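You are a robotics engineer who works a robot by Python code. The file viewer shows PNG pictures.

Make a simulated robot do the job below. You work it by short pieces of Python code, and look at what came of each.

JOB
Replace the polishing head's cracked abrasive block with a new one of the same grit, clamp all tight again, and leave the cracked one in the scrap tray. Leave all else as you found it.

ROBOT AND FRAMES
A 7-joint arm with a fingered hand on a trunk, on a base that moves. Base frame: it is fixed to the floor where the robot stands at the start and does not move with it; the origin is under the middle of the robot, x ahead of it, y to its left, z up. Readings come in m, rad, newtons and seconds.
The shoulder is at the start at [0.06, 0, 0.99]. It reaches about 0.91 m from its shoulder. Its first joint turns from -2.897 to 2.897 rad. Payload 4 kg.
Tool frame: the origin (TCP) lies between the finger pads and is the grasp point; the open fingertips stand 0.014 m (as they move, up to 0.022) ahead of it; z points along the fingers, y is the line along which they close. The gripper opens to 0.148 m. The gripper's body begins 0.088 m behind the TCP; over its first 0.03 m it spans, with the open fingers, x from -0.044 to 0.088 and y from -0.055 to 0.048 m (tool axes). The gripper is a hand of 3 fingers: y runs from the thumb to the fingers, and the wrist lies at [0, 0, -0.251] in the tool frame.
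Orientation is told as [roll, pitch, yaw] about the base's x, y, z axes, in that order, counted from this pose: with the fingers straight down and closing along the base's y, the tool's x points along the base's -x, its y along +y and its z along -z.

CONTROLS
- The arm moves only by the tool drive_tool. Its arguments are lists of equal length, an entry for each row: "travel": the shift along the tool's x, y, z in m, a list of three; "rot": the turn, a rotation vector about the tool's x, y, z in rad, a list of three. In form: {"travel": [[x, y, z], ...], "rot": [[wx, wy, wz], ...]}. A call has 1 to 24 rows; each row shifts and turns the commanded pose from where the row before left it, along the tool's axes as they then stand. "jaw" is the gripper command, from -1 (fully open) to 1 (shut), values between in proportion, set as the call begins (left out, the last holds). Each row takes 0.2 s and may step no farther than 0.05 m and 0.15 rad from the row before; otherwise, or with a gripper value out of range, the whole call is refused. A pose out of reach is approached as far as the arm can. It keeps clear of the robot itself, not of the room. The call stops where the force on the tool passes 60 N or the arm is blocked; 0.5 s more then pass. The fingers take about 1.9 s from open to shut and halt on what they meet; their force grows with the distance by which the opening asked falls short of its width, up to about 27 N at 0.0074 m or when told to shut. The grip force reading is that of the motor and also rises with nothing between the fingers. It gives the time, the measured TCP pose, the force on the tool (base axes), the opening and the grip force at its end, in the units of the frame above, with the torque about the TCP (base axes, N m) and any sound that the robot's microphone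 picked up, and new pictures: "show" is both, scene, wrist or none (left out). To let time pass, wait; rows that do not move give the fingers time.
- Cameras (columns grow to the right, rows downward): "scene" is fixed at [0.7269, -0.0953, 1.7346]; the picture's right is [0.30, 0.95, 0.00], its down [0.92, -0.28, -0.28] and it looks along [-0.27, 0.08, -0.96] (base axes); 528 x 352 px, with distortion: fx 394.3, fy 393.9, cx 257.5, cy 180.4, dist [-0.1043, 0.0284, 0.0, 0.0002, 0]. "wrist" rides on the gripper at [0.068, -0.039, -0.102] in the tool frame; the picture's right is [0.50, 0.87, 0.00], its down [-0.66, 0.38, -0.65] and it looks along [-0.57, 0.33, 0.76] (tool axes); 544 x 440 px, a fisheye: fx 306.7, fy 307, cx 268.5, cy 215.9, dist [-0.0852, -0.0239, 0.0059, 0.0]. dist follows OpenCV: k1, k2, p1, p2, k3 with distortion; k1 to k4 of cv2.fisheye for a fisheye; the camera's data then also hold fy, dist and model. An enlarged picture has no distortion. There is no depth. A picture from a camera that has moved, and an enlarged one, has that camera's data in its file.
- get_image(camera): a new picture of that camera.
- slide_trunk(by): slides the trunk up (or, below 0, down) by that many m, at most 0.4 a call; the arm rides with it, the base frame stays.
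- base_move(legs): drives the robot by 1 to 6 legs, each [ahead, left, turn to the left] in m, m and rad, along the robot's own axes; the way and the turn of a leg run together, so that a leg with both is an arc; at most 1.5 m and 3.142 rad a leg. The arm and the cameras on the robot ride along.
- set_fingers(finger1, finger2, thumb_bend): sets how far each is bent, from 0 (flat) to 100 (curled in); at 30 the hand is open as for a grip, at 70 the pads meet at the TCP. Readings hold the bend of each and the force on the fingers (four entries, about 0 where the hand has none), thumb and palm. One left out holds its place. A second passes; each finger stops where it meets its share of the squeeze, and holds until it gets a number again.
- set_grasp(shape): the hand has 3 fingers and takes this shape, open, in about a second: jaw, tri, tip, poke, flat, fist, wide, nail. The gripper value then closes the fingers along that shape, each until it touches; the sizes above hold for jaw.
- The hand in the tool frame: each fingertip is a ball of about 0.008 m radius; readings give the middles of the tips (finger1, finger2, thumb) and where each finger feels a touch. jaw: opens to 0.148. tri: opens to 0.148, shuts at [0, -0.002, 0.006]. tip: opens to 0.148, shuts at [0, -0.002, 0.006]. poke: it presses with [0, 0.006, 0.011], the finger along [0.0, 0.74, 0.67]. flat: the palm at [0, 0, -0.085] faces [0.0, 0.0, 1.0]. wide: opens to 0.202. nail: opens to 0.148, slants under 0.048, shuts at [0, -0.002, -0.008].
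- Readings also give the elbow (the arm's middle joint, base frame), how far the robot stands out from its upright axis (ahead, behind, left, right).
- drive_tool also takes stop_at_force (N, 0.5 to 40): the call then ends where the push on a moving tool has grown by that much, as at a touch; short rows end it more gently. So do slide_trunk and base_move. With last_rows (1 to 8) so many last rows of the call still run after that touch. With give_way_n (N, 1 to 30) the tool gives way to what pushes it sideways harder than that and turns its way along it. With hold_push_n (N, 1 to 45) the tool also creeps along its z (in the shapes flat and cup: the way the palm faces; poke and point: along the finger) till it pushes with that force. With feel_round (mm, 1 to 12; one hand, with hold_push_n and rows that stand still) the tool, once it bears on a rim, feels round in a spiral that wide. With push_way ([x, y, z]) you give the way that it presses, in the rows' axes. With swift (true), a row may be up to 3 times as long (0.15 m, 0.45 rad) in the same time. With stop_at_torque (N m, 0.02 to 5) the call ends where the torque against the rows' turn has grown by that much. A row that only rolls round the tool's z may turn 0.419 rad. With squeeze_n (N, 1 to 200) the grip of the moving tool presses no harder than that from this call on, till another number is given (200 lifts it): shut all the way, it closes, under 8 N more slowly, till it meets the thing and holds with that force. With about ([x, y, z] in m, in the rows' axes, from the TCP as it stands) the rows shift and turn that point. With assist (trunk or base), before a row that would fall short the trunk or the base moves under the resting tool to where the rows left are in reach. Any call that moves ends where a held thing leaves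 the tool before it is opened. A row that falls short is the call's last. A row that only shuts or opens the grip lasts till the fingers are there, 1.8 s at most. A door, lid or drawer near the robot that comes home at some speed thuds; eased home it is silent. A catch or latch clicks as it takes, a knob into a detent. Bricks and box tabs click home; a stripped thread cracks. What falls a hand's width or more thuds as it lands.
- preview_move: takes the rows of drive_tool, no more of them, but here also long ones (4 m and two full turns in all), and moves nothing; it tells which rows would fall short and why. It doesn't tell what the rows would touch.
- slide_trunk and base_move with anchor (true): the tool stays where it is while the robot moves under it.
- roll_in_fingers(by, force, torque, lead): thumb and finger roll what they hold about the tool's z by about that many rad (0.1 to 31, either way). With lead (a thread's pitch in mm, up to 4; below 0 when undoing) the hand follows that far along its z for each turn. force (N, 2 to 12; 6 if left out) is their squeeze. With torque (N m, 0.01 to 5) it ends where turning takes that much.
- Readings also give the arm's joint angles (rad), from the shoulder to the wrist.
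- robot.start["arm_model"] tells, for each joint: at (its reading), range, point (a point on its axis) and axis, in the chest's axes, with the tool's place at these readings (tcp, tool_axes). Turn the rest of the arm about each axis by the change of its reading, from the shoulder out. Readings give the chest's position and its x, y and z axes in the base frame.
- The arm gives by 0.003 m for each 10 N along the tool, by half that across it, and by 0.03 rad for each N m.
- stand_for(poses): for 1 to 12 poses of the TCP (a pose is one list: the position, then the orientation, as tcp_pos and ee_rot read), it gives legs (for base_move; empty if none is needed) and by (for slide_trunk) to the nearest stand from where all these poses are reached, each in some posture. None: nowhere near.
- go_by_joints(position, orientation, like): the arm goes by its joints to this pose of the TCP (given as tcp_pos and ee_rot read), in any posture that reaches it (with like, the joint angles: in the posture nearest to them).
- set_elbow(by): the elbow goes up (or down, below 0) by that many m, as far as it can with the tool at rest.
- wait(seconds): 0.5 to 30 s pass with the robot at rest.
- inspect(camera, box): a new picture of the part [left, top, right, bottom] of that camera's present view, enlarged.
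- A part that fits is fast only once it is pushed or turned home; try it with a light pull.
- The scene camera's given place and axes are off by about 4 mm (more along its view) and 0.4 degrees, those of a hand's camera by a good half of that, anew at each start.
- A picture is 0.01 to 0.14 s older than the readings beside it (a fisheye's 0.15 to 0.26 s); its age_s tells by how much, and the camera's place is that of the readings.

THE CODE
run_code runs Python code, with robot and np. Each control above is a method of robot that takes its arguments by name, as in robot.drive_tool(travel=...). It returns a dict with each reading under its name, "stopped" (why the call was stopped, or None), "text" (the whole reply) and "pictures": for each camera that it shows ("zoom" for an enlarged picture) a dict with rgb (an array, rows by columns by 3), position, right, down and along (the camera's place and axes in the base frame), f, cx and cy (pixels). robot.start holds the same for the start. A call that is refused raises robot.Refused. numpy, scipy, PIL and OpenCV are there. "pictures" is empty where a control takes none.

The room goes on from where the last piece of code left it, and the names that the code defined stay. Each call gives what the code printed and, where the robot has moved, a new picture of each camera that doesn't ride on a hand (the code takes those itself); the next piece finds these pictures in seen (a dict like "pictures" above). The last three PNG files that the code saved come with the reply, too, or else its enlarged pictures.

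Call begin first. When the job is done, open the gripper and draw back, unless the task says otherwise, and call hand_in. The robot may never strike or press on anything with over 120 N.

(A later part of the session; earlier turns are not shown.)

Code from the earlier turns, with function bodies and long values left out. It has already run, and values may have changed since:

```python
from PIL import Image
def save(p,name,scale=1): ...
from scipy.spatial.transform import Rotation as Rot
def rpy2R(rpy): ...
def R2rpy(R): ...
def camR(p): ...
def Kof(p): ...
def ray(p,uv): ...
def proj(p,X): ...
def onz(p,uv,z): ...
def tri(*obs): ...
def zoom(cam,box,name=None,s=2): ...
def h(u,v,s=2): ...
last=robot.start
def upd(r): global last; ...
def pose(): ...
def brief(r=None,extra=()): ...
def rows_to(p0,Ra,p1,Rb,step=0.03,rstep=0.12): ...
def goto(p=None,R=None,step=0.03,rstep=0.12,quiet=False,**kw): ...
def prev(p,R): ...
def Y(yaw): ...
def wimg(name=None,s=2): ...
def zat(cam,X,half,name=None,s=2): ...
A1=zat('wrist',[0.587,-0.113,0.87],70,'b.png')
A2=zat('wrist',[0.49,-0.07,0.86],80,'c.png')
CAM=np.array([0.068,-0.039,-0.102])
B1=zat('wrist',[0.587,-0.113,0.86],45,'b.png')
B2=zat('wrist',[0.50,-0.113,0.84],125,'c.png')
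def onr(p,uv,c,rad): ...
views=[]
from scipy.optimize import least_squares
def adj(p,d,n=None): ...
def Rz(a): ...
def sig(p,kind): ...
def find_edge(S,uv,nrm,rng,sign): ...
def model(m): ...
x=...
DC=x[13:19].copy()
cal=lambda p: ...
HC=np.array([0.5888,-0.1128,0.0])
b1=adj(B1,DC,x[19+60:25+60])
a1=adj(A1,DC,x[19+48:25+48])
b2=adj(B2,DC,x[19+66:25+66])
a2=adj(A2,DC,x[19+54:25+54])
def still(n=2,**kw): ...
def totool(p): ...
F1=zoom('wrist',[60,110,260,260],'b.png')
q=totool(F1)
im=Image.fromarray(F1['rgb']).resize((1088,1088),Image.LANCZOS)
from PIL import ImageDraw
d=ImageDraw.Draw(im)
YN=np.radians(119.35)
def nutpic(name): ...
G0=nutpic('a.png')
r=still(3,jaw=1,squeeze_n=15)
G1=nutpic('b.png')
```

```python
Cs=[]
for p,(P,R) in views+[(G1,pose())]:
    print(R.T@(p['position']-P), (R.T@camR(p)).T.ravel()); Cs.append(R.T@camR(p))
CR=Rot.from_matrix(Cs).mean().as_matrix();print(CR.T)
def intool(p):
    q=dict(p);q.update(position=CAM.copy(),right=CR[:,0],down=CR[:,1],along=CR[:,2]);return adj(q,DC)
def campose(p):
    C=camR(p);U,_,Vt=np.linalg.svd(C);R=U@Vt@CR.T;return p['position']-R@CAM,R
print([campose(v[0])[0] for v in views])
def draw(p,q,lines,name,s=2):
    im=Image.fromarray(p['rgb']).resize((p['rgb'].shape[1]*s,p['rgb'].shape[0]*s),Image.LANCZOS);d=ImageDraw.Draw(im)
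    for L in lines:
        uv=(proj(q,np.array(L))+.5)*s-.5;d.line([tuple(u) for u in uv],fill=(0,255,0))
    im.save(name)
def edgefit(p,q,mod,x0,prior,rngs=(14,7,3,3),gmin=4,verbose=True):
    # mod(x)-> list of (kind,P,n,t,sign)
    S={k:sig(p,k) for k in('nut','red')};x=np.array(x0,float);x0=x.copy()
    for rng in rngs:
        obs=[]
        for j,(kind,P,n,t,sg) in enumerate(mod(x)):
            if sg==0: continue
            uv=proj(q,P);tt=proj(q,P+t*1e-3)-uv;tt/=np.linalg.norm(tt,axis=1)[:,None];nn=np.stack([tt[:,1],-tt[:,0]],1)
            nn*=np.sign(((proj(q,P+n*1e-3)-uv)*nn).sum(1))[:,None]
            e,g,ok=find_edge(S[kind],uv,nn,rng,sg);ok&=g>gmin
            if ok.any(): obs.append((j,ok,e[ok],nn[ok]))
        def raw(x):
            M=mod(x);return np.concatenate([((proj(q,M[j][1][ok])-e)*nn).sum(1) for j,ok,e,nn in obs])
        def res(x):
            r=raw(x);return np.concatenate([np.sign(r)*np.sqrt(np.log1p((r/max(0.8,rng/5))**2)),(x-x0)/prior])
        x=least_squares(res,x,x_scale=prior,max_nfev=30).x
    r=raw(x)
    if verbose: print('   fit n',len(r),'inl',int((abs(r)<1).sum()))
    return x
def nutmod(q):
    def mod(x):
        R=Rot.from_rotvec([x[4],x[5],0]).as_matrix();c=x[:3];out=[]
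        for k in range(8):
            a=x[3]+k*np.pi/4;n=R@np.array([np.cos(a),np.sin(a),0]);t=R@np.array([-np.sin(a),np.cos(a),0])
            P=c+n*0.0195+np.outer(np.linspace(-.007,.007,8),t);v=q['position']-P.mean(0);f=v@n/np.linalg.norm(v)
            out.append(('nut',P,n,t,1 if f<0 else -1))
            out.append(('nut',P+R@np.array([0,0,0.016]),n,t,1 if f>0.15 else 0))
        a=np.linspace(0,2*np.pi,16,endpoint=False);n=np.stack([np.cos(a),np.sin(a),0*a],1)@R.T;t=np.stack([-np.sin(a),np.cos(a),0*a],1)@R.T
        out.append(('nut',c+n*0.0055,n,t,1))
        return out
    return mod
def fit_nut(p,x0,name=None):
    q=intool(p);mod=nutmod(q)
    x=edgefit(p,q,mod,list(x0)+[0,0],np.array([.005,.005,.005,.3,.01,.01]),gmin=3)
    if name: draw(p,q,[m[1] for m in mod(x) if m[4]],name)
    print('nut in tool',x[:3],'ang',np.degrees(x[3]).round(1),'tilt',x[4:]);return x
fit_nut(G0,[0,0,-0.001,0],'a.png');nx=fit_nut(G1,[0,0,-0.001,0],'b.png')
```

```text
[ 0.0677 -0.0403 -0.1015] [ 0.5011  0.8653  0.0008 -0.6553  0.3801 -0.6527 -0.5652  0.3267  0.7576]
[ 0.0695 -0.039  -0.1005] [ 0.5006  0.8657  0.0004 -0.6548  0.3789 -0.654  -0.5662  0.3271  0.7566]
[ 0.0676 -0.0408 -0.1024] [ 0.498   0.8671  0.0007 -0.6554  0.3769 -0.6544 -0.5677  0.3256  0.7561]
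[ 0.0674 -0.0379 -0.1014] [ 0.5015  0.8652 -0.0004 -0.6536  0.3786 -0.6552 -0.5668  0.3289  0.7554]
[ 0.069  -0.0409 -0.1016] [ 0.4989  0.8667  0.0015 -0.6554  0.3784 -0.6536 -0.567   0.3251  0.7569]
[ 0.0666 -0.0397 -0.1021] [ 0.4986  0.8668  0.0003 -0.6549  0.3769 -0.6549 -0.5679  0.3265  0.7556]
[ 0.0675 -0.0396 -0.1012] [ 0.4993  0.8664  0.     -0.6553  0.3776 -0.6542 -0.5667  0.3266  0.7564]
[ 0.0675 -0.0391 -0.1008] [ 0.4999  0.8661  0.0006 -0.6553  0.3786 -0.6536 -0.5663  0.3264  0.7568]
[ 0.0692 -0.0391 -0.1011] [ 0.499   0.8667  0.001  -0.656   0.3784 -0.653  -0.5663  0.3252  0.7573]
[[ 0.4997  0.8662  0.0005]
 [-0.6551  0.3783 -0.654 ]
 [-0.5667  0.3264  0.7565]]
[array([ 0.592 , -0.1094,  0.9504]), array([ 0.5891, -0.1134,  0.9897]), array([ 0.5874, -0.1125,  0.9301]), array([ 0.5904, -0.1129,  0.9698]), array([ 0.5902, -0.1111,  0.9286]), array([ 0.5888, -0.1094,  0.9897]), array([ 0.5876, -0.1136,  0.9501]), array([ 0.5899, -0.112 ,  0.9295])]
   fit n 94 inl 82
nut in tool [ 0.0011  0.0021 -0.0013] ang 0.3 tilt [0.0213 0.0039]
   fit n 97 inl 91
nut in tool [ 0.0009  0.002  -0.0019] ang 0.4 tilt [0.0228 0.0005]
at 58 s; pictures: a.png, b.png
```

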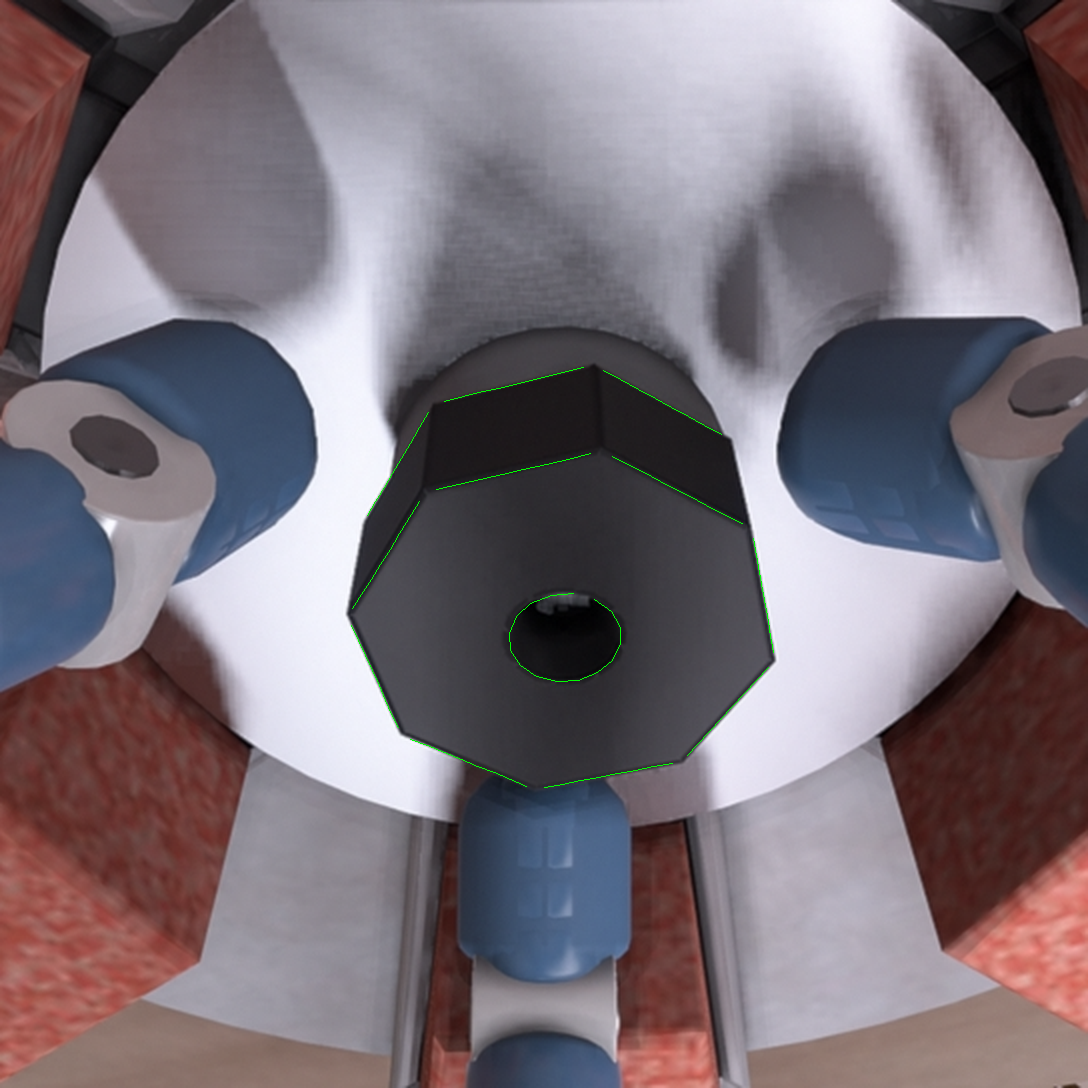

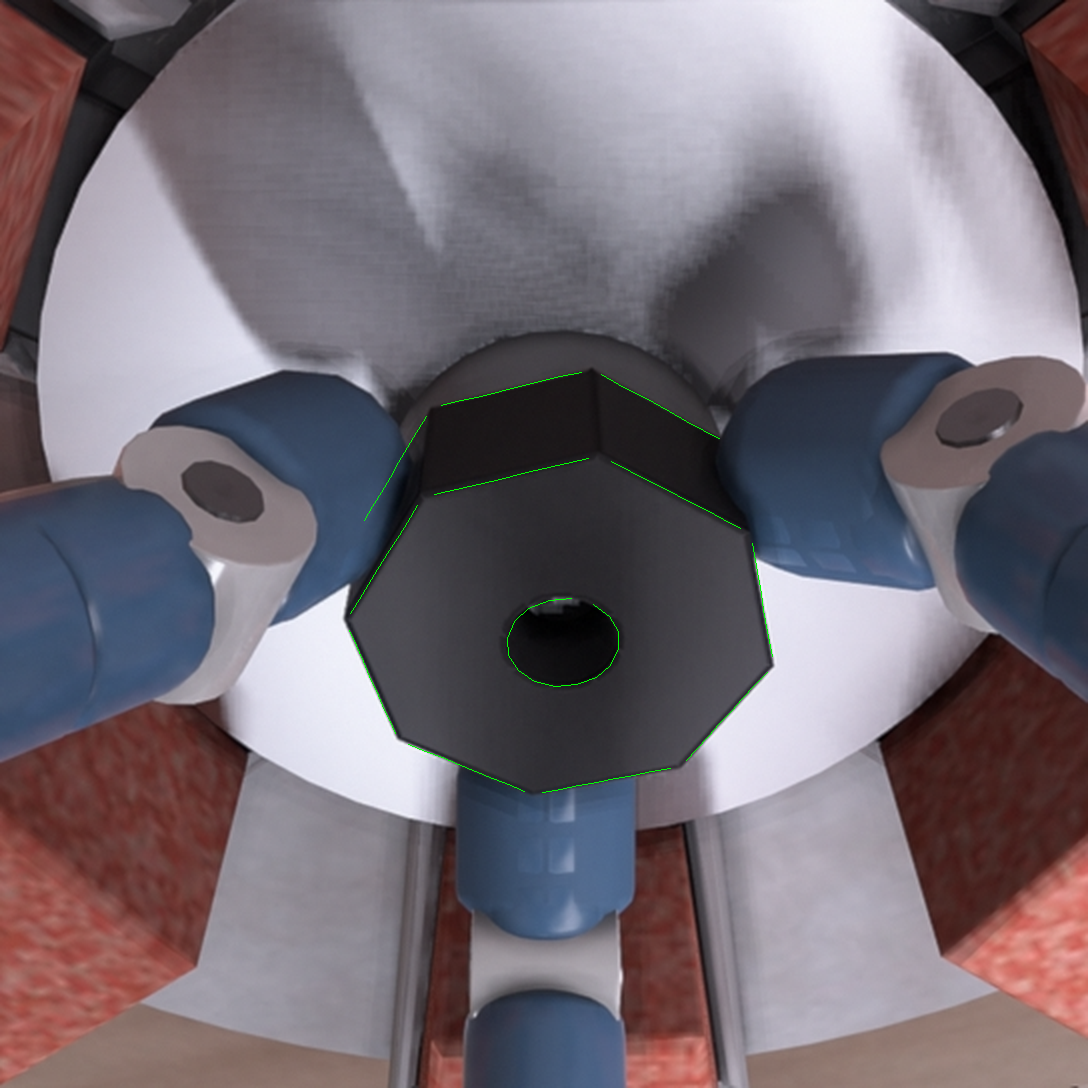

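```python
def rel(tr=(0,0,0),rot=(0,0,0),n=1,**kw):
    return upd(robot.drive_tool(travel=[(np.array(tr,float)/n).tolist()]*n,rot=[(np.array(rot,float)/n).tolist()]*n,**kw))
def wz(name=None,half=110):
    return zoom('wrist',[268-half,236-half,268+half,236+half],name)
still(1,jaw=0.3)
rel([0.001,0.0018,0]);still(1)
G2=wz();nx=fit_nut(G2,[0,0,-0.001,0])
r=still(3,jaw=1,squeeze_n=200);brief(r,('fingertips','finger forces'))
for i in range(8):
    r=rel(rot=[0,0,-0.04],n=1);print(r['ee_rot'],r['contact_force'],r['moment'],r['width'],r['stopped'],[l for l in r['text'].split('\n') if 'sound' in l or 'hear' in l])
    if abs(r['moment'][2])>1.2: break
G3=wz('a.png');fit_nut(G3,[0,0,-0.001,0])
```

```text
fit n 97 inl 90
nut in tool [-0.0004  0.0008 -0.0018] ang 0.3 tilt [0.0215 0.0046]
{'stopped': None, 't': 61.5, 'tcp_pos': [0.5874, -0.1132, 0.8757], 'ee_rot': [0.0, 0.002, 2.085], 'contact_force': [0.7, -0.6, 0.1], 'moment': [0.02, -0.02, -0.05], 'width': 0.0357, 'finger_force': 26.9, 'fingertips': [[0.0212, 0.0127, 0.0048], [-0.0212, 0.0131, 0.0052], [-0.0005, -0.0238, 0.0052]], 'finger forces': [23.0, 22.3, 0.0, 0.1, 24.5, 0.1]}
   > mean force: [0.14, -0.12, -0.06]
   > touch: [[0.018, 0.0102, 0.0059], [-0.0181, 0.0092, 0.005], [-0.0002, -0.0203, 0.0052]]
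   > joints allow a turn about the tool's z of: [0.698, -6.283]
[0.002, 0.0, 2.117] [0.2, -1.3, -0.4] [-0.01, -0.02, -0.07] 0.0357 None []
[0.0, 0.002, 2.159] [-0.5, -0.7, 0.1] [-0.01, -0.03, -0.04] 0.0356 None []
[-0.001, 0.001, 2.19] [-0.5, -0.8, -0.5] [-0.01, -0.02, -0.07] 0.0356 None []
[0.003, 0.0, 2.237] [-2.4, -0.8, 1.0] [0.05, -0.02, -0.05] 0.0355 None []
[0.002, 0.0, 2.278] [-1.9, -1.1, 0.2] [-0.05, -0.05, -0.01] 0.0355 None []
[-0.001, 0.0, 2.316] [0.2, -1.6, -2.2] [0.0, -0.05, -0.07] 0.0355 None []
[0.0, -0.001, 2.358] [-1.4, -1.2, -2.6] [0.03, 0.01, -0.08] 0.0355 None []
[0.001, -0.003, 2.395] [-3.0, 0.2, -1.8] [0.0, -0.02, -0.04] 0.0355 None []
   fit n 93 inl 81
nut in tool [-0.0004  0.0005 -0.0024] ang 0.6 tilt [ 0.0236 -0.0013]
at 66 s; pictures: scene, a.png
```

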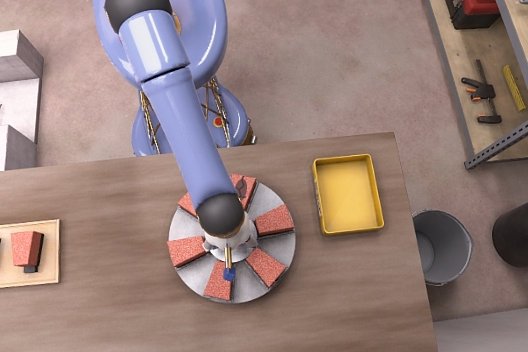

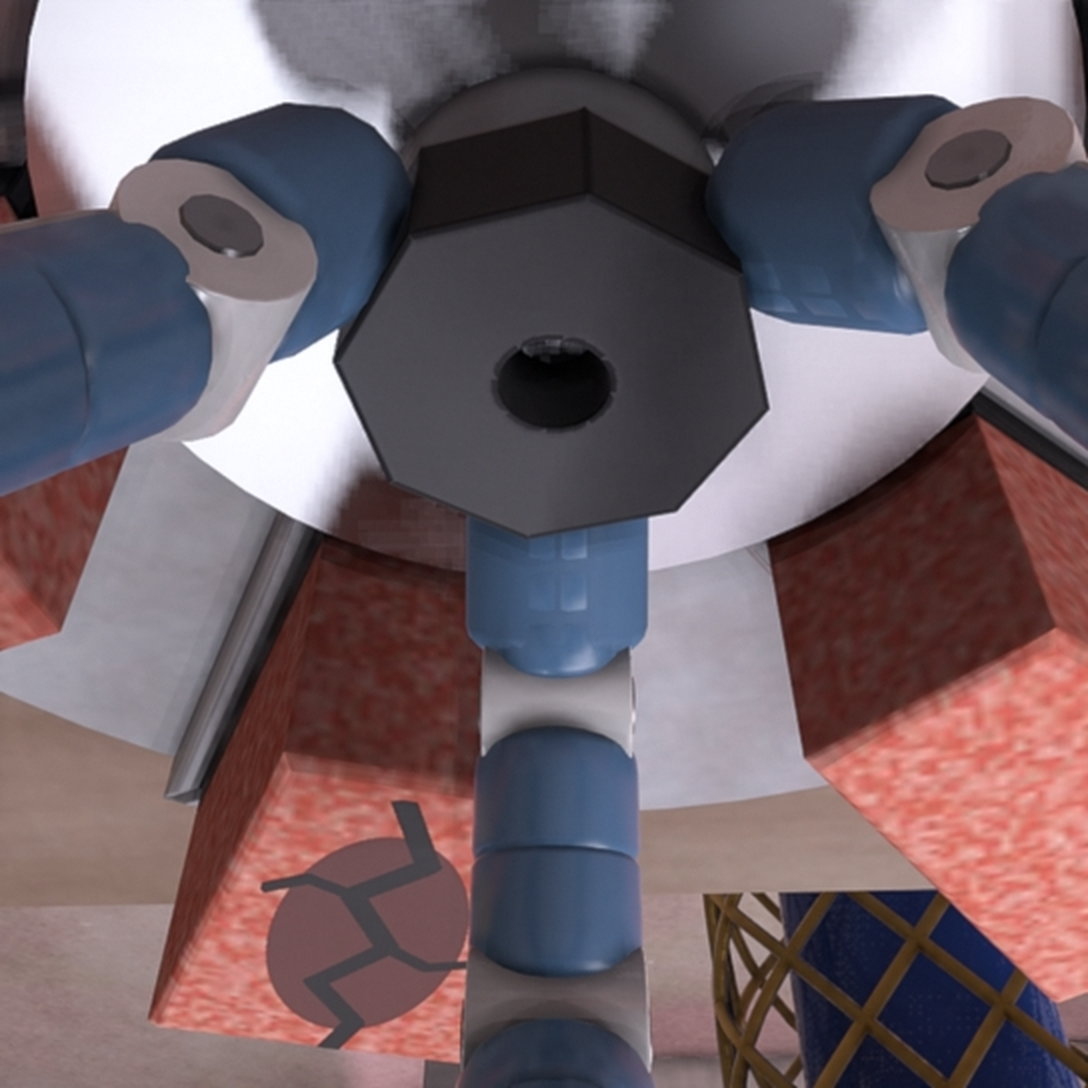

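```python
def line(r,key): return [l for l in r['text'].split('\n') if key in l]
def mf(r):
    l=line(r,'mean force')
    return np.array(eval(l[0].split(':')[1])) if l else np.array(r['contact_force'])
turned=0.32
r=upd(robot.wait(seconds=1));print(r['text'])
for i in range(3):
    r=rel(rot=[0,0,-0.3],n=3);turned+=0.3;r=still(4);print(round(turned,2),r['tcp_pos'],r['ee_rot'],mf(r),r['moment'],r['width'],r['stopped'])
    if abs(mf(r)[2])>6: break
G3=wz('a.png');fit_nut(G3,[0,0,-0.001,0])
```

```text
t: 66.9
tcp_pos: [0.5871, -0.1136, 0.8761]
ee_rot: [0.001, -0.003, 2.395]
contact_force: [-2.2, -0.8, -3.3]
mean force: [-2.08, -0.32, -2.67]
moment: [0.02, 0.01, -0.07]
width: 0.0355
finger_force: 27.1
shape: tip
bend: [61.0, 62.0, 60.0]
finger forces: [23.6, 23.1, 0.1, 0.1, 27.4, 0.0]
fingertips: [[0.0207, 0.0121, 0.005], [-0.0211, 0.0131, 0.0053], [0.0001, -0.0253, 0.0047]]
touch: [[0.0185, 0.0094, 0.0052], [-0.0174, 0.0094, 0.0055], [-0.0001, -0.0188, 0.0051]]
joint angles: [-0.093, 0.81, 0.012, 1.283, -0.009, 1.051, 2.421]
elbow: [0.2919, -0.1437, 1.2552]
trunk travel left (down, up): [-0.485, 0.105]
robot x, y, heading: [-0.039, -0.1725, -0.001]
stands out: [0.732, 0.323, 0.32, 0.296]
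chest position: [-0.037, -0.1687, 1.0493]
chest axes: [[1.0, -0.0029, -0.0005], [0.0029, 1.0, -0.0001], [0.0005, 0.0001, 1.0]]
0.62 [0.5872, -0.1126, 0.8754] [0.001, -0.002, 2.7] [ 0.62 -1.39 -2.61] [0.03, 0.02, 0.0] 0.0355 None
0.92 [0.5874, -0.1127, 0.8755] [0.001, -0.003, 2.998] [ 1.82 -2.51 -2.24] [0.01, -0.04, -0.03] 0.0355 None
1.22 [0.5891, -0.1143, 0.8746] [0.003, -0.001, -2.979] [ 0.84 -4.31 -2.48] [0.05, 0.03, -0.03] 0.0355 None
   fit n 101 inl 94
nut in tool [-0.0004  0.0005 -0.0023] ang 0.4 tilt [0.0165 0.0016]
at 72 s; pictures: scene, a.png
```

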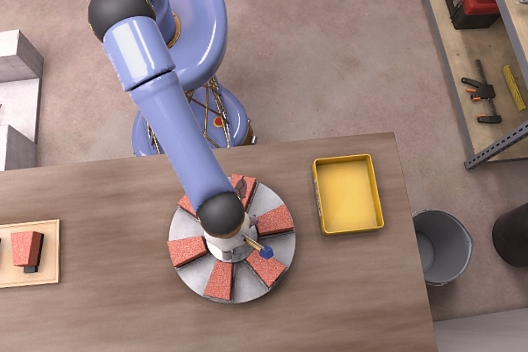

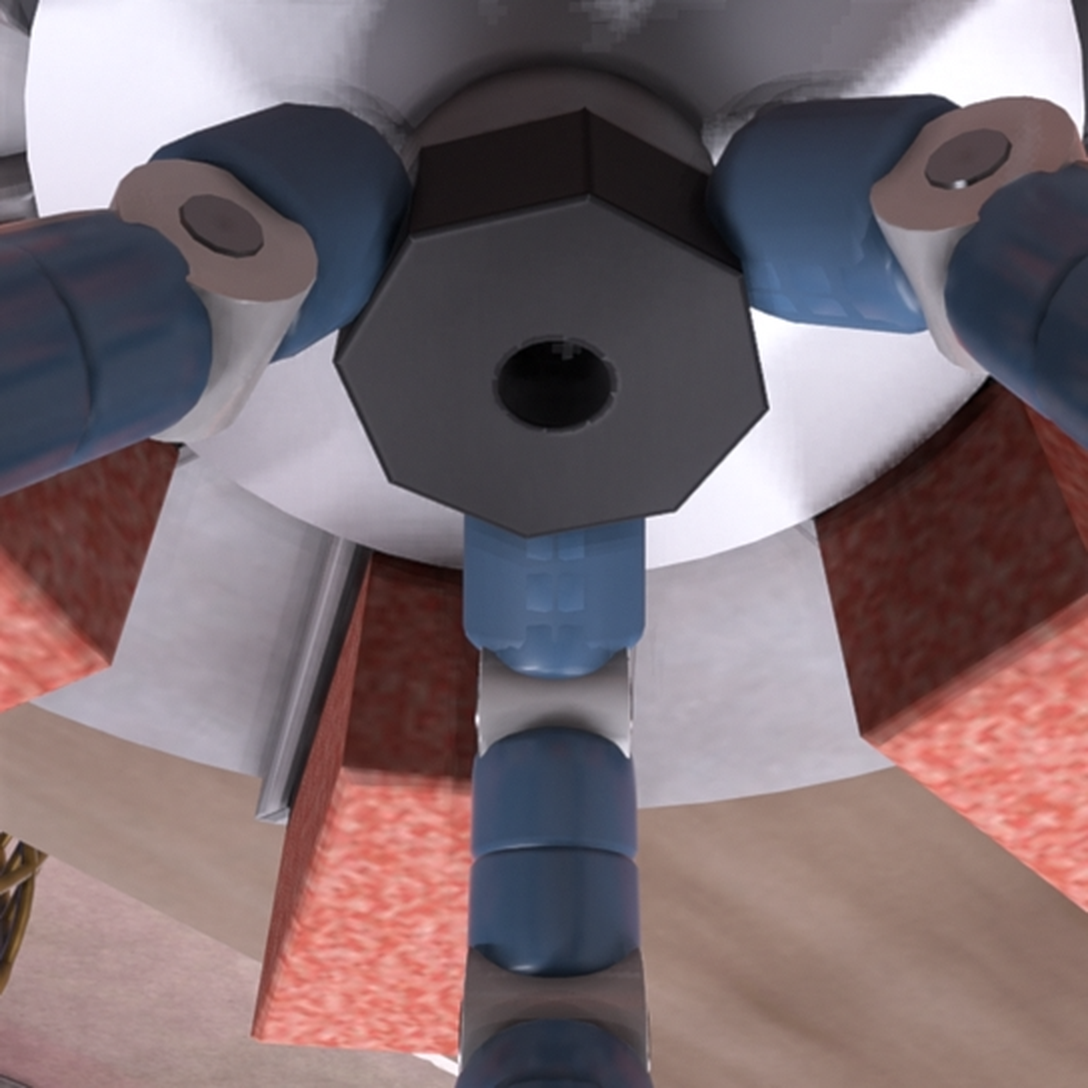

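```python
cmdz=0
def turn_step(da,pitch=0.0015,fz_t=-1.5,**kw):
    global turned,cmdz
    f=mf(last);P,R=pose()
    d=np.array([f[0]/9000,f[1]/9000,(f[2]-fz_t)/5000]);d=np.clip(d,-0.0008,0.0008);d[2]+=pitch*da/(2*np.pi)
    n=max(1,int(np.ceil(abs(da)/0.15)));cmdz+=d[2]
    T,W=rows_to(np.zeros(3),R,d,R@Rz(-da),1,abs(da)/n+1e-9)
    r=upd(robot.drive_tool(travel=T,rot=W,**kw));m=r['moment'];st=r['stopped'];snd=[l for l in r['text'].split('\n') if ':' not in l or 'sound' in l]
    turned+=da;r=still(4)
    print(round(turned,2),r['tcp_pos'],'cz %.4f'%cmdz,'F',mf(r),'Mz',m[2],r['moment'][2],r['width'],'j7',r['joint angles'][6],st,snd)
    return r
still(4,squeeze_n=15)
while last['joint angles'][6]>-2.2:
    r=turn_step(0.6)
    if np.abs(mf(r)).max()>9: break
G3=wz('a.png');fit_nut(G3,[0,0,-0.001,0])
```

```text
1.82 [0.5893, -0.1137, 0.8763] cz 0.0001 F [ 4.42 -2.24 -1.13] Mz -0.03 -0.06 0.0355 j7 1.082 None []
2.42 [0.5902, -0.1131, 0.8774] cz 0.0004 F [ 4.73 -0.63 -1.08] Mz -0.05 -0.01 0.0355 j7 0.552 None []
3.02 [0.5902, -0.1124, 0.8769] cz 0.0006 F [ 2.77  1.46 -0.42] Mz -0.03 -0.06 0.0352 j7 0.005 None []
3.62 [0.5896, -0.112, 0.8772] cz 0.0009 F [0.72 2.66 0.2 ] Mz -0.06 -0.03 0.0353 j7 -0.525 None []
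4.22 [0.5895, -0.1116, 0.8775] cz 0.0014 F [ 0.01  4.78 -0.51] Mz -0.04 -0.02 0.0353 j7 -1.077 None []
4.82 [0.5891, -0.1114, 0.8776] cz 0.0018 F [-4.42  1.33 -1.69] Mz -0.04 -0.05 0.0353 j7 -1.625 None []
5.42 [0.5875, -0.1129, 0.8777] cz 0.0019 F [-4.07  0.68 -1.86] Mz -0.01 -0.05 0.0354 j7 -2.18 None []
6.02 [0.5873, -0.1126, 0.8785] cz 0.0019 F [-5.39 -1.99  0.08] Mz -0.03 -0.04 0.0356 j7 -2.761 None []
   fit n 91 inl 76
nut in tool [-0.0007  0.0001 -0.0015] ang 0.6 tilt [0.0102 0.0204]
at 90 s; pictures: scene, a.png
```

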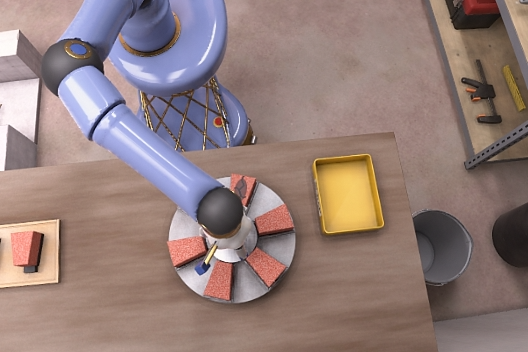

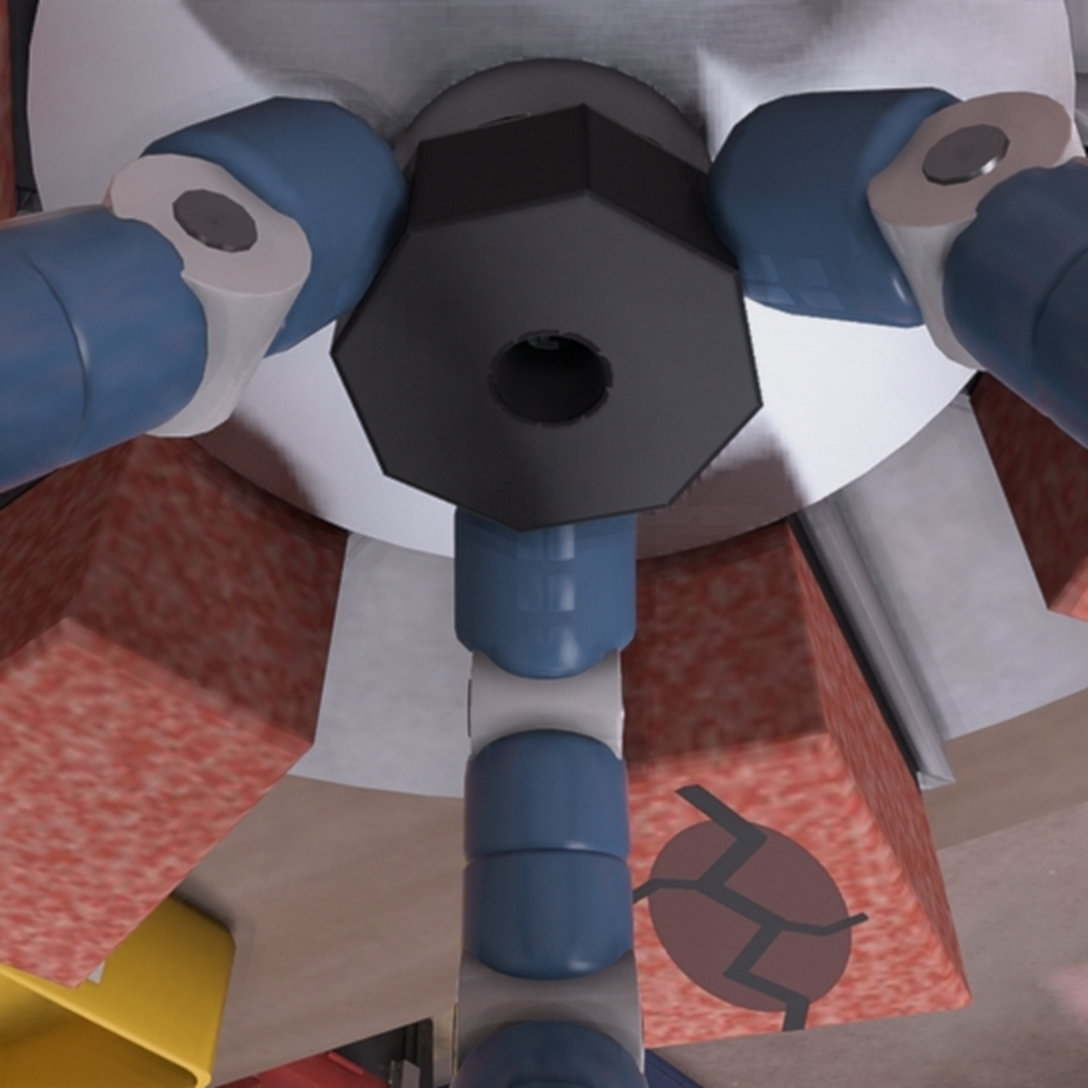

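```python
still(1,jaw=0.3)
goto([HC[0],HC[1],0.8775],None,quiet=True)
rel(rot=[0,0,np.pi],n=12)
goto([HC[0],HC[1],0.8775],Y(np.radians(-75.7)))
print(last['joint angles'],last['elbow'])
G3=wz('a.png');nx=fit_nut(G3,[0,0,-0.001,0])
```

```text
{'stopped': None, 't': 96.5, 'tcp_pos': [0.5876, -0.1145, 0.8777], 'ee_rot': [0.0, -0.002, -1.323], 'contact_force': [-0.2, -0.4, 0.0], 'moment': [0.01, -0.02, 0.02], 'width': 0.0512, 'finger_force': 0.0}
   > joints allow a turn about the tool's z of: [3.665, -3.491]
[0.216, 0.873, 0.553, 1.286, -0.468, 1.108, 0.131] [0.2982, -0.2103, 1.2461]
   fit n 99 inl 75
nut in tool [-0.0014  0.0014 -0.0006] ang -0.2 tilt [-0.006   0.0125]
at 97 s; pictures: scene, a.png
```

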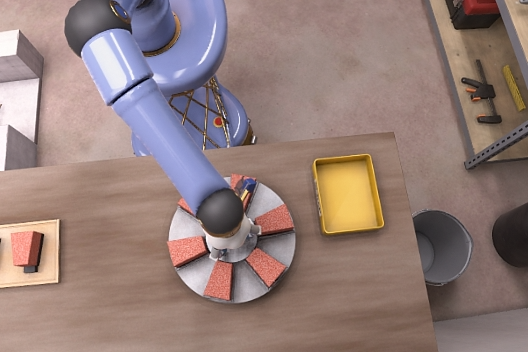

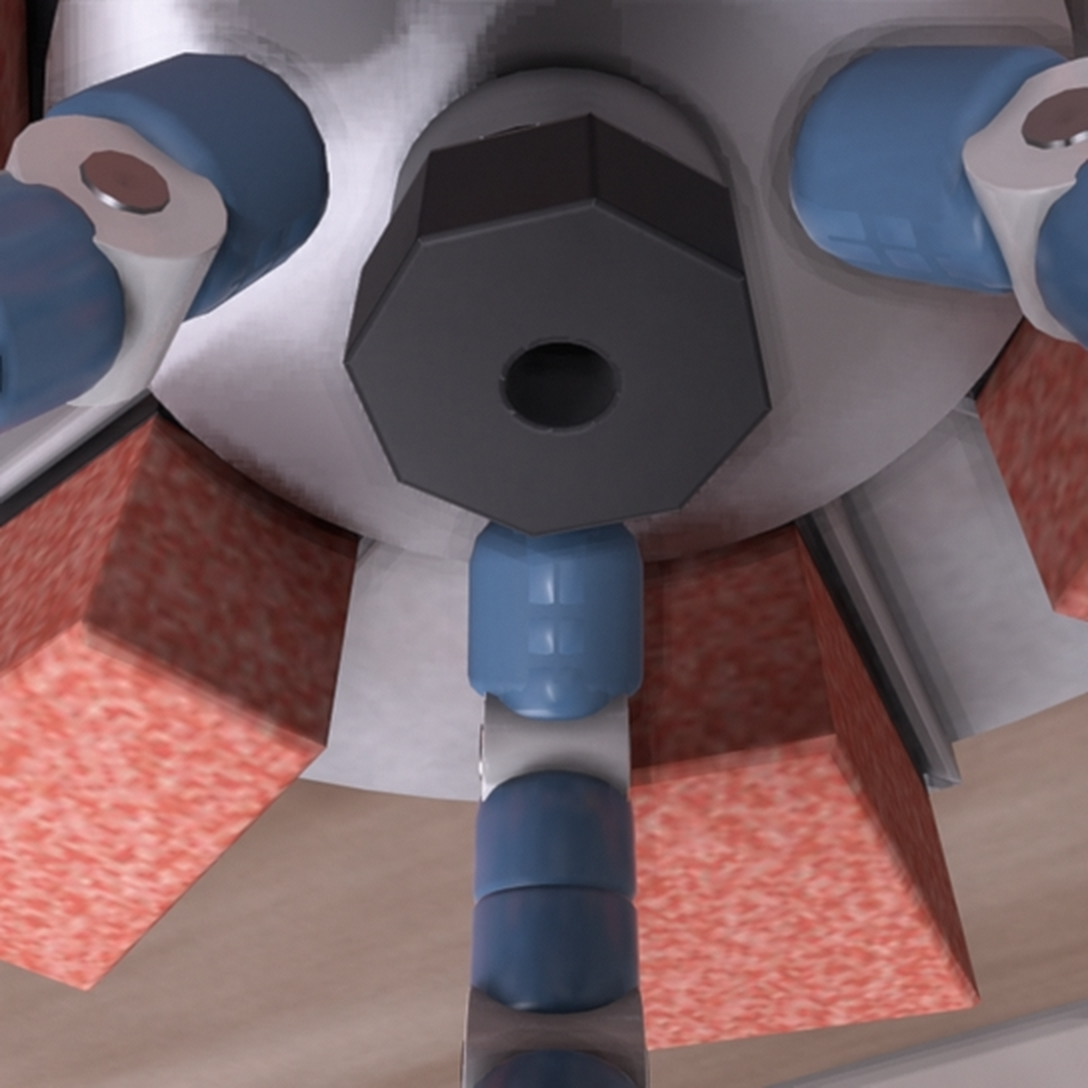

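```python
r=upd(robot.roll_in_fingers(by=-6.28,lead=-2,force=6));print(r['text'])
G3=wz('a.png');nx=fit_nut(G3,[0,0,-0.001,0])
```

```text
t: 121.2
tcp_pos: [0.5872, -0.1118, 0.8806]
ee_rot: [0.001, -0.001, 1.813]
contact_force: [0.4, -0.2, -0.4]
mean force: [-0.08, -0.02, -0.25]
moment: [-0.01, 0.04, 0.03]
width: 0.045
finger_force: 0.1
shape: tip
bend: [57.0, 57.0, 58.0]
finger forces: [0.0, 0.0, 0.1, 0.0, 0.1, 0.1]
fingertips: [[0.0277, 0.0161, 0.008], [-0.0276, 0.0156, 0.0062], [-0.0001, -0.0327, 0.0058]]
joint angles: [0.398, 1.016, 0.948, 1.274, -0.815, 1.248, -2.824]
elbow: [0.3109, -0.258, 1.2104]
trunk travel left (down, up): [-0.486, 0.104]
robot x, y, heading: [-0.039, -0.1725, -0.001]
stands out: [0.704, 0.323, 0.32, 0.296]
chest position: [-0.0361, -0.1691, 1.051]
chest axes: [[1.0, -0.0029, -0.0001], [0.0029, 1.0, -0.0001], [0.0001, 0.0001, 1.0]]
fingers rolled: -6.283
strokes: 3
   fit n 102 inl 88
nut in tool [-0.0005  0.0011 -0.0014] ang 0.6 tilt [0.0175 0.0172]
at 121 s; pictures: scene, a.png
```

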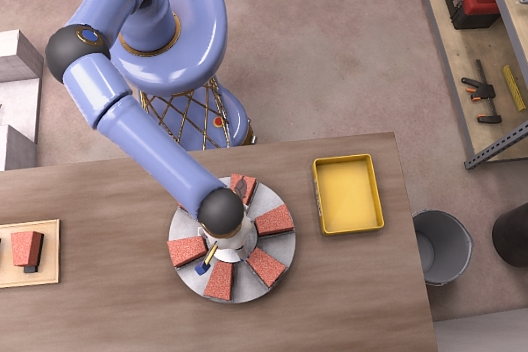

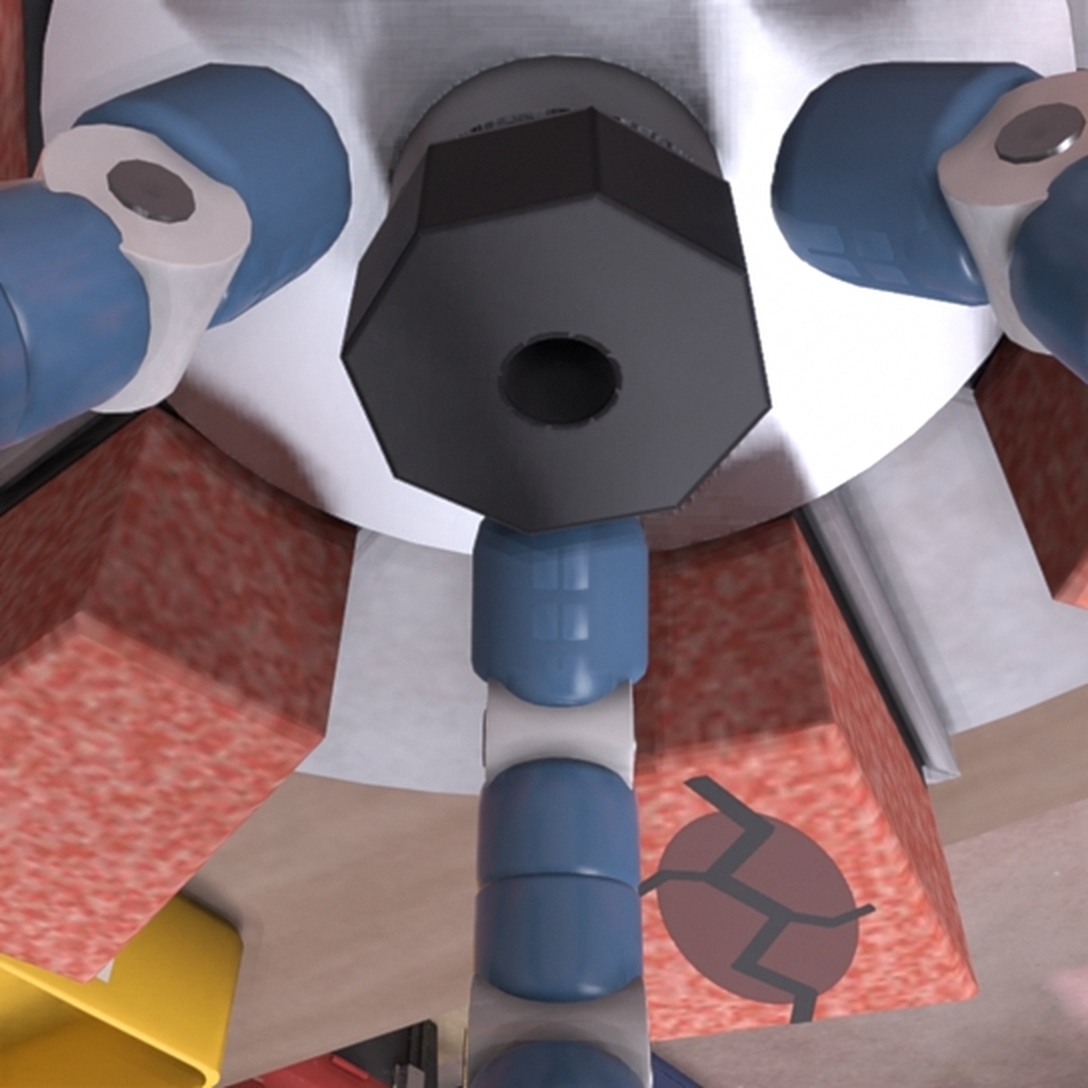

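```python
turned+=6.283
r=upd(robot.roll_in_fingers(by=-6.28,lead=-2,force=6));print(r['text'])
G3=wz('a.png');nx=fit_nut(G3,[0,0,-0.001,0])
```

```text
t: 165.9
tcp_pos: [0.5892, -0.1125, 0.8794]
ee_rot: [-0.009, -0.001, -1.326]
contact_force: [1.1, 0.3, 0.1]
mean force: [-0.13, 0.01, -0.35]
moment: [-0.01, 0.01, -0.03]
width: 0.044
finger_force: 0.0
shape: tip
bend: [58.0, 57.0, 58.0]
finger forces: [0.0, 0.1, 0.0, 0.0, 0.0, 0.0]
fingertips: [[0.026, 0.0151, 0.0059], [-0.0276, 0.0156, 0.0062], [0.0009, -0.0315, 0.0061]]
joint angles: [-0.014, 0.819, 0.15, 1.262, -0.126, 1.079, -0.07]
elbow: [0.2955, -0.1588, 1.2546]
trunk travel left (down, up): [-0.486, 0.104]
robot x, y, heading: [-0.039, -0.1725, -0.001]
stands out: [0.681, 0.323, 0.32, 0.296]
chest position: [-0.0361, -0.1691, 1.051]
chest axes: [[1.0, -0.0029, -0.0001], [0.0029, 1.0, -0.0001], [0.0001, 0.0001, 1.0]]
fingers rolled: -6.283
strokes: 4
   fit n 97 inl 86
nut in tool [-0.0011  0.0004 -0.0018] ang 2.3 tilt [0.0039 0.0089]
at 166 s; pictures: scene, a.png
```

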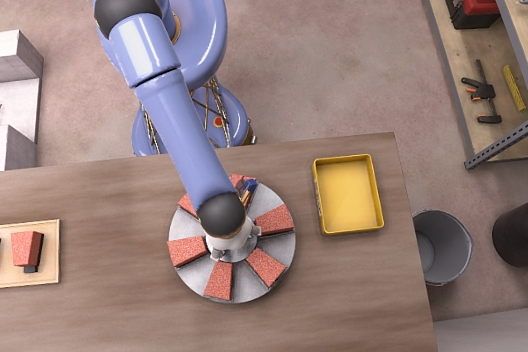

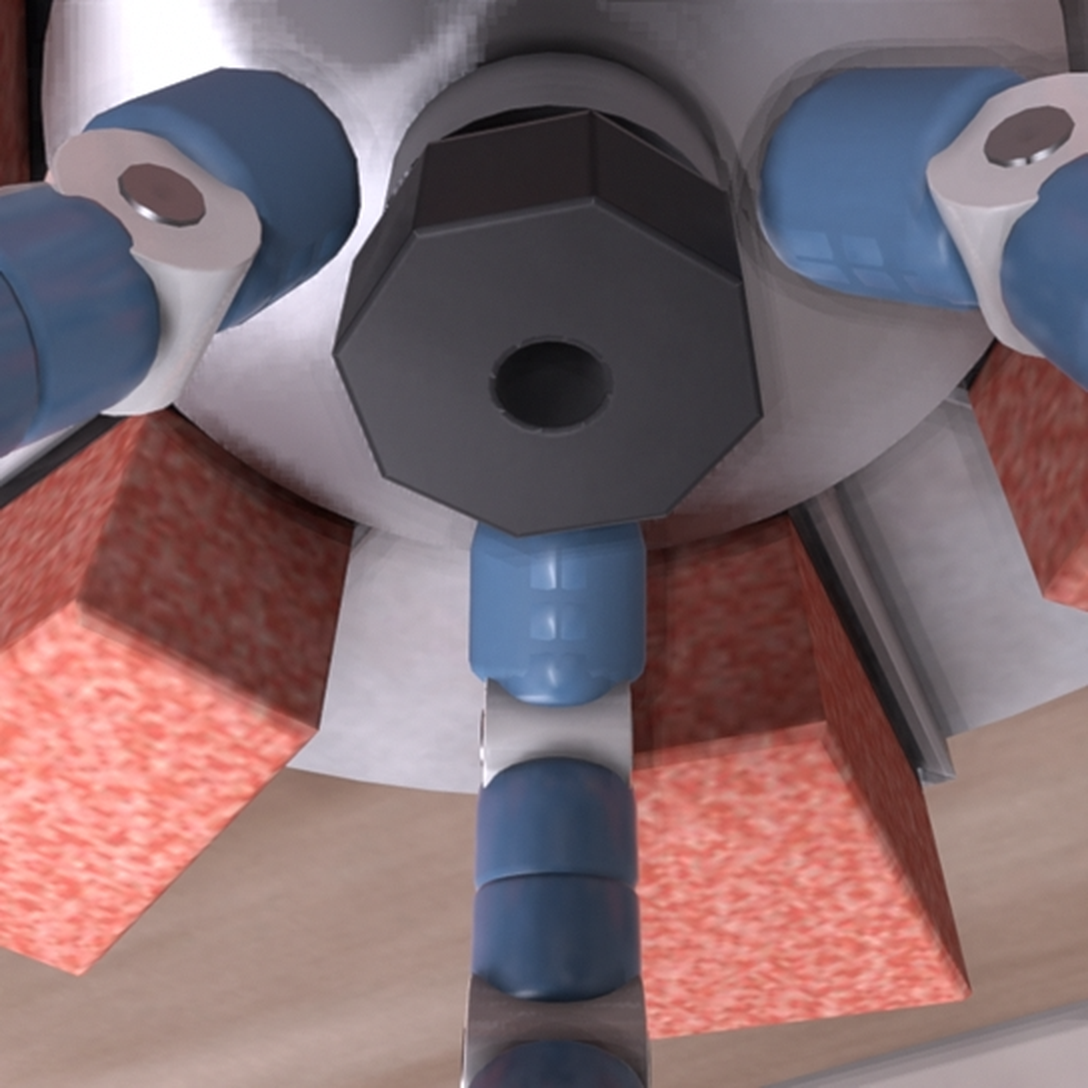

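```python
turned+=6.283
r=upd(robot.roll_in_fingers(by=-6.28,lead=-1.5,force=6));print(r['text'])
G3=wz('a.png');nx=fit_nut(G3,[0,0,-0.001,0])
```

```text
t: 200.7
tcp_pos: [0.5892, -0.1125, 0.8797]
ee_rot: [-0.01, 0.0, -1.33]
contact_force: [0.6, -0.1, 0.5]
mean force: [-0.4, -0.17, -0.08]
moment: [0.03, -0.03, 0.01]
width: 0.0446
finger_force: 0.0
shape: tip
bend: [58.0, 57.0, 58.0]
finger forces: [0.1, 0.0, 0.0, 0.1, 0.0, 0.0]
fingertips: [[0.026, 0.0151, 0.0059], [-0.0276, 0.0156, 0.0062], [0.0009, -0.0315, 0.0061]]
joint angles: [-0.052, 0.817, 0.084, 1.257, -0.072, 1.082, -0.098]
elbow: [0.293, -0.1532, 1.2548]
trunk travel left (down, up): [-0.486, 0.104]
robot x, y, heading: [-0.039, -0.1725, -0.001]
stands out: [0.681, 0.323, 0.32, 0.296]
chest position: [-0.0361, -0.1691, 1.051]
chest axes: [[1.0, -0.0029, -0.0001], [0.0029, 1.0, -0.0001], [0.0001, 0.0001, 1.0]]
fingers rolled: -6.283
strokes: 4
   fit n 96 inl 88
nut in tool [-0.0011  0.0004 -0.003 ] ang 3.6 tilt [0.0026 0.0096]
at 201 s; pictures: scene, a.png
```

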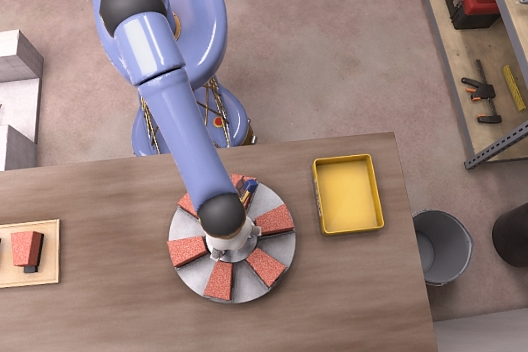

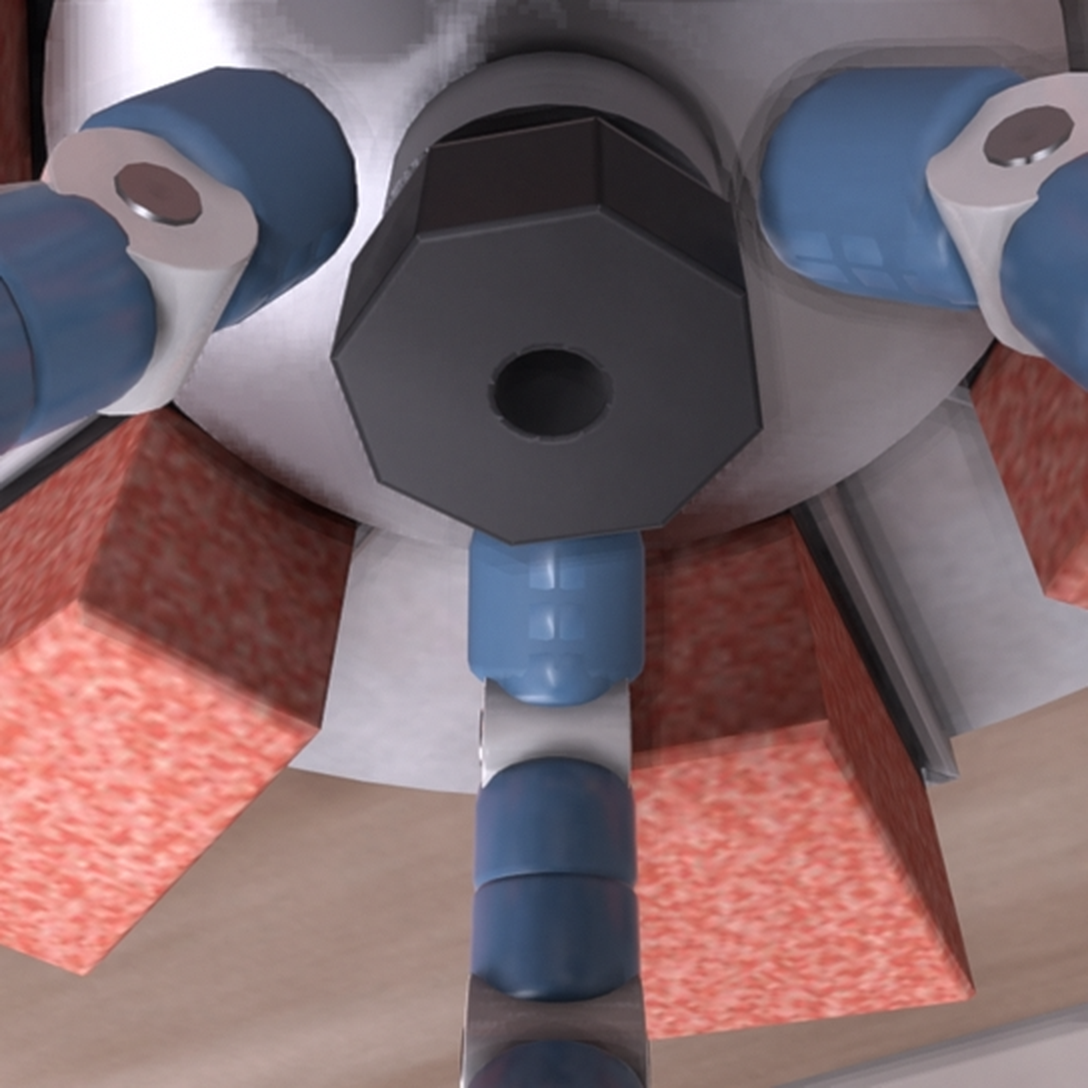

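```python
turned+=6.283
rel([-0.0005,0,-0.002],rot=[0,0,0.06])
r=upd(robot.roll_in_fingers(by=-6.28,lead=-1.5,force=6));print(r['text'])
G3=wz('a.png');nx=fit_nut(G3,[0,0,-0.001,0])
```

```text
t: 241.6
tcp_pos: [0.5975, -0.1129, 0.8918]
ee_rot: [0.012, 0.004, 0.683]
contact_force: [-0.8, 0.3, 0.0]
moment: [0.02, -0.03, -0.01]
width: 0.0356
finger_force: 8.8
shape: tip
bend: [59.0, 67.0, 60.0]
finger forces: [9.0, 2.4, 0.0, 0.1, 10.6, 0.1]
fingertips: [[0.022, 0.0196, 0.0064], [-0.0161, 0.0064, 0.003], [-0.0004, -0.0251, 0.0063]]
touch: [[0.0206, 0.014, 0.0062], [-0.01, 0.0026, 0.0021], [0.0024, -0.0194, 0.0049]]
joint angles: [0.175, 0.883, 0.499, 1.194, -0.403, 1.169, -1.93]
elbow: [0.3023, -0.2027, 1.2402]
trunk travel left (down, up): [-0.486, 0.104]
robot x, y, heading: [-0.039, -0.1725, -0.001]
stands out: [0.687, 0.323, 0.32, 0.296]
chest position: [-0.0361, -0.1691, 1.051]
chest axes: [[1.0, -0.0028, -0.0002], [0.0028, 1.0, -0.0001], [0.0002, 0.0001, 1.0]]
fingers rolled: -6.283
strokes: 6
stopped: it has come off its thread and is still held
   fit n 16 inl 8
nut in tool [-0.0012 -0.0013 -0.003 ] ang -16.1 tilt [-0.0051 -0.0022]
at 242 s; pictures: scene, a.png
```

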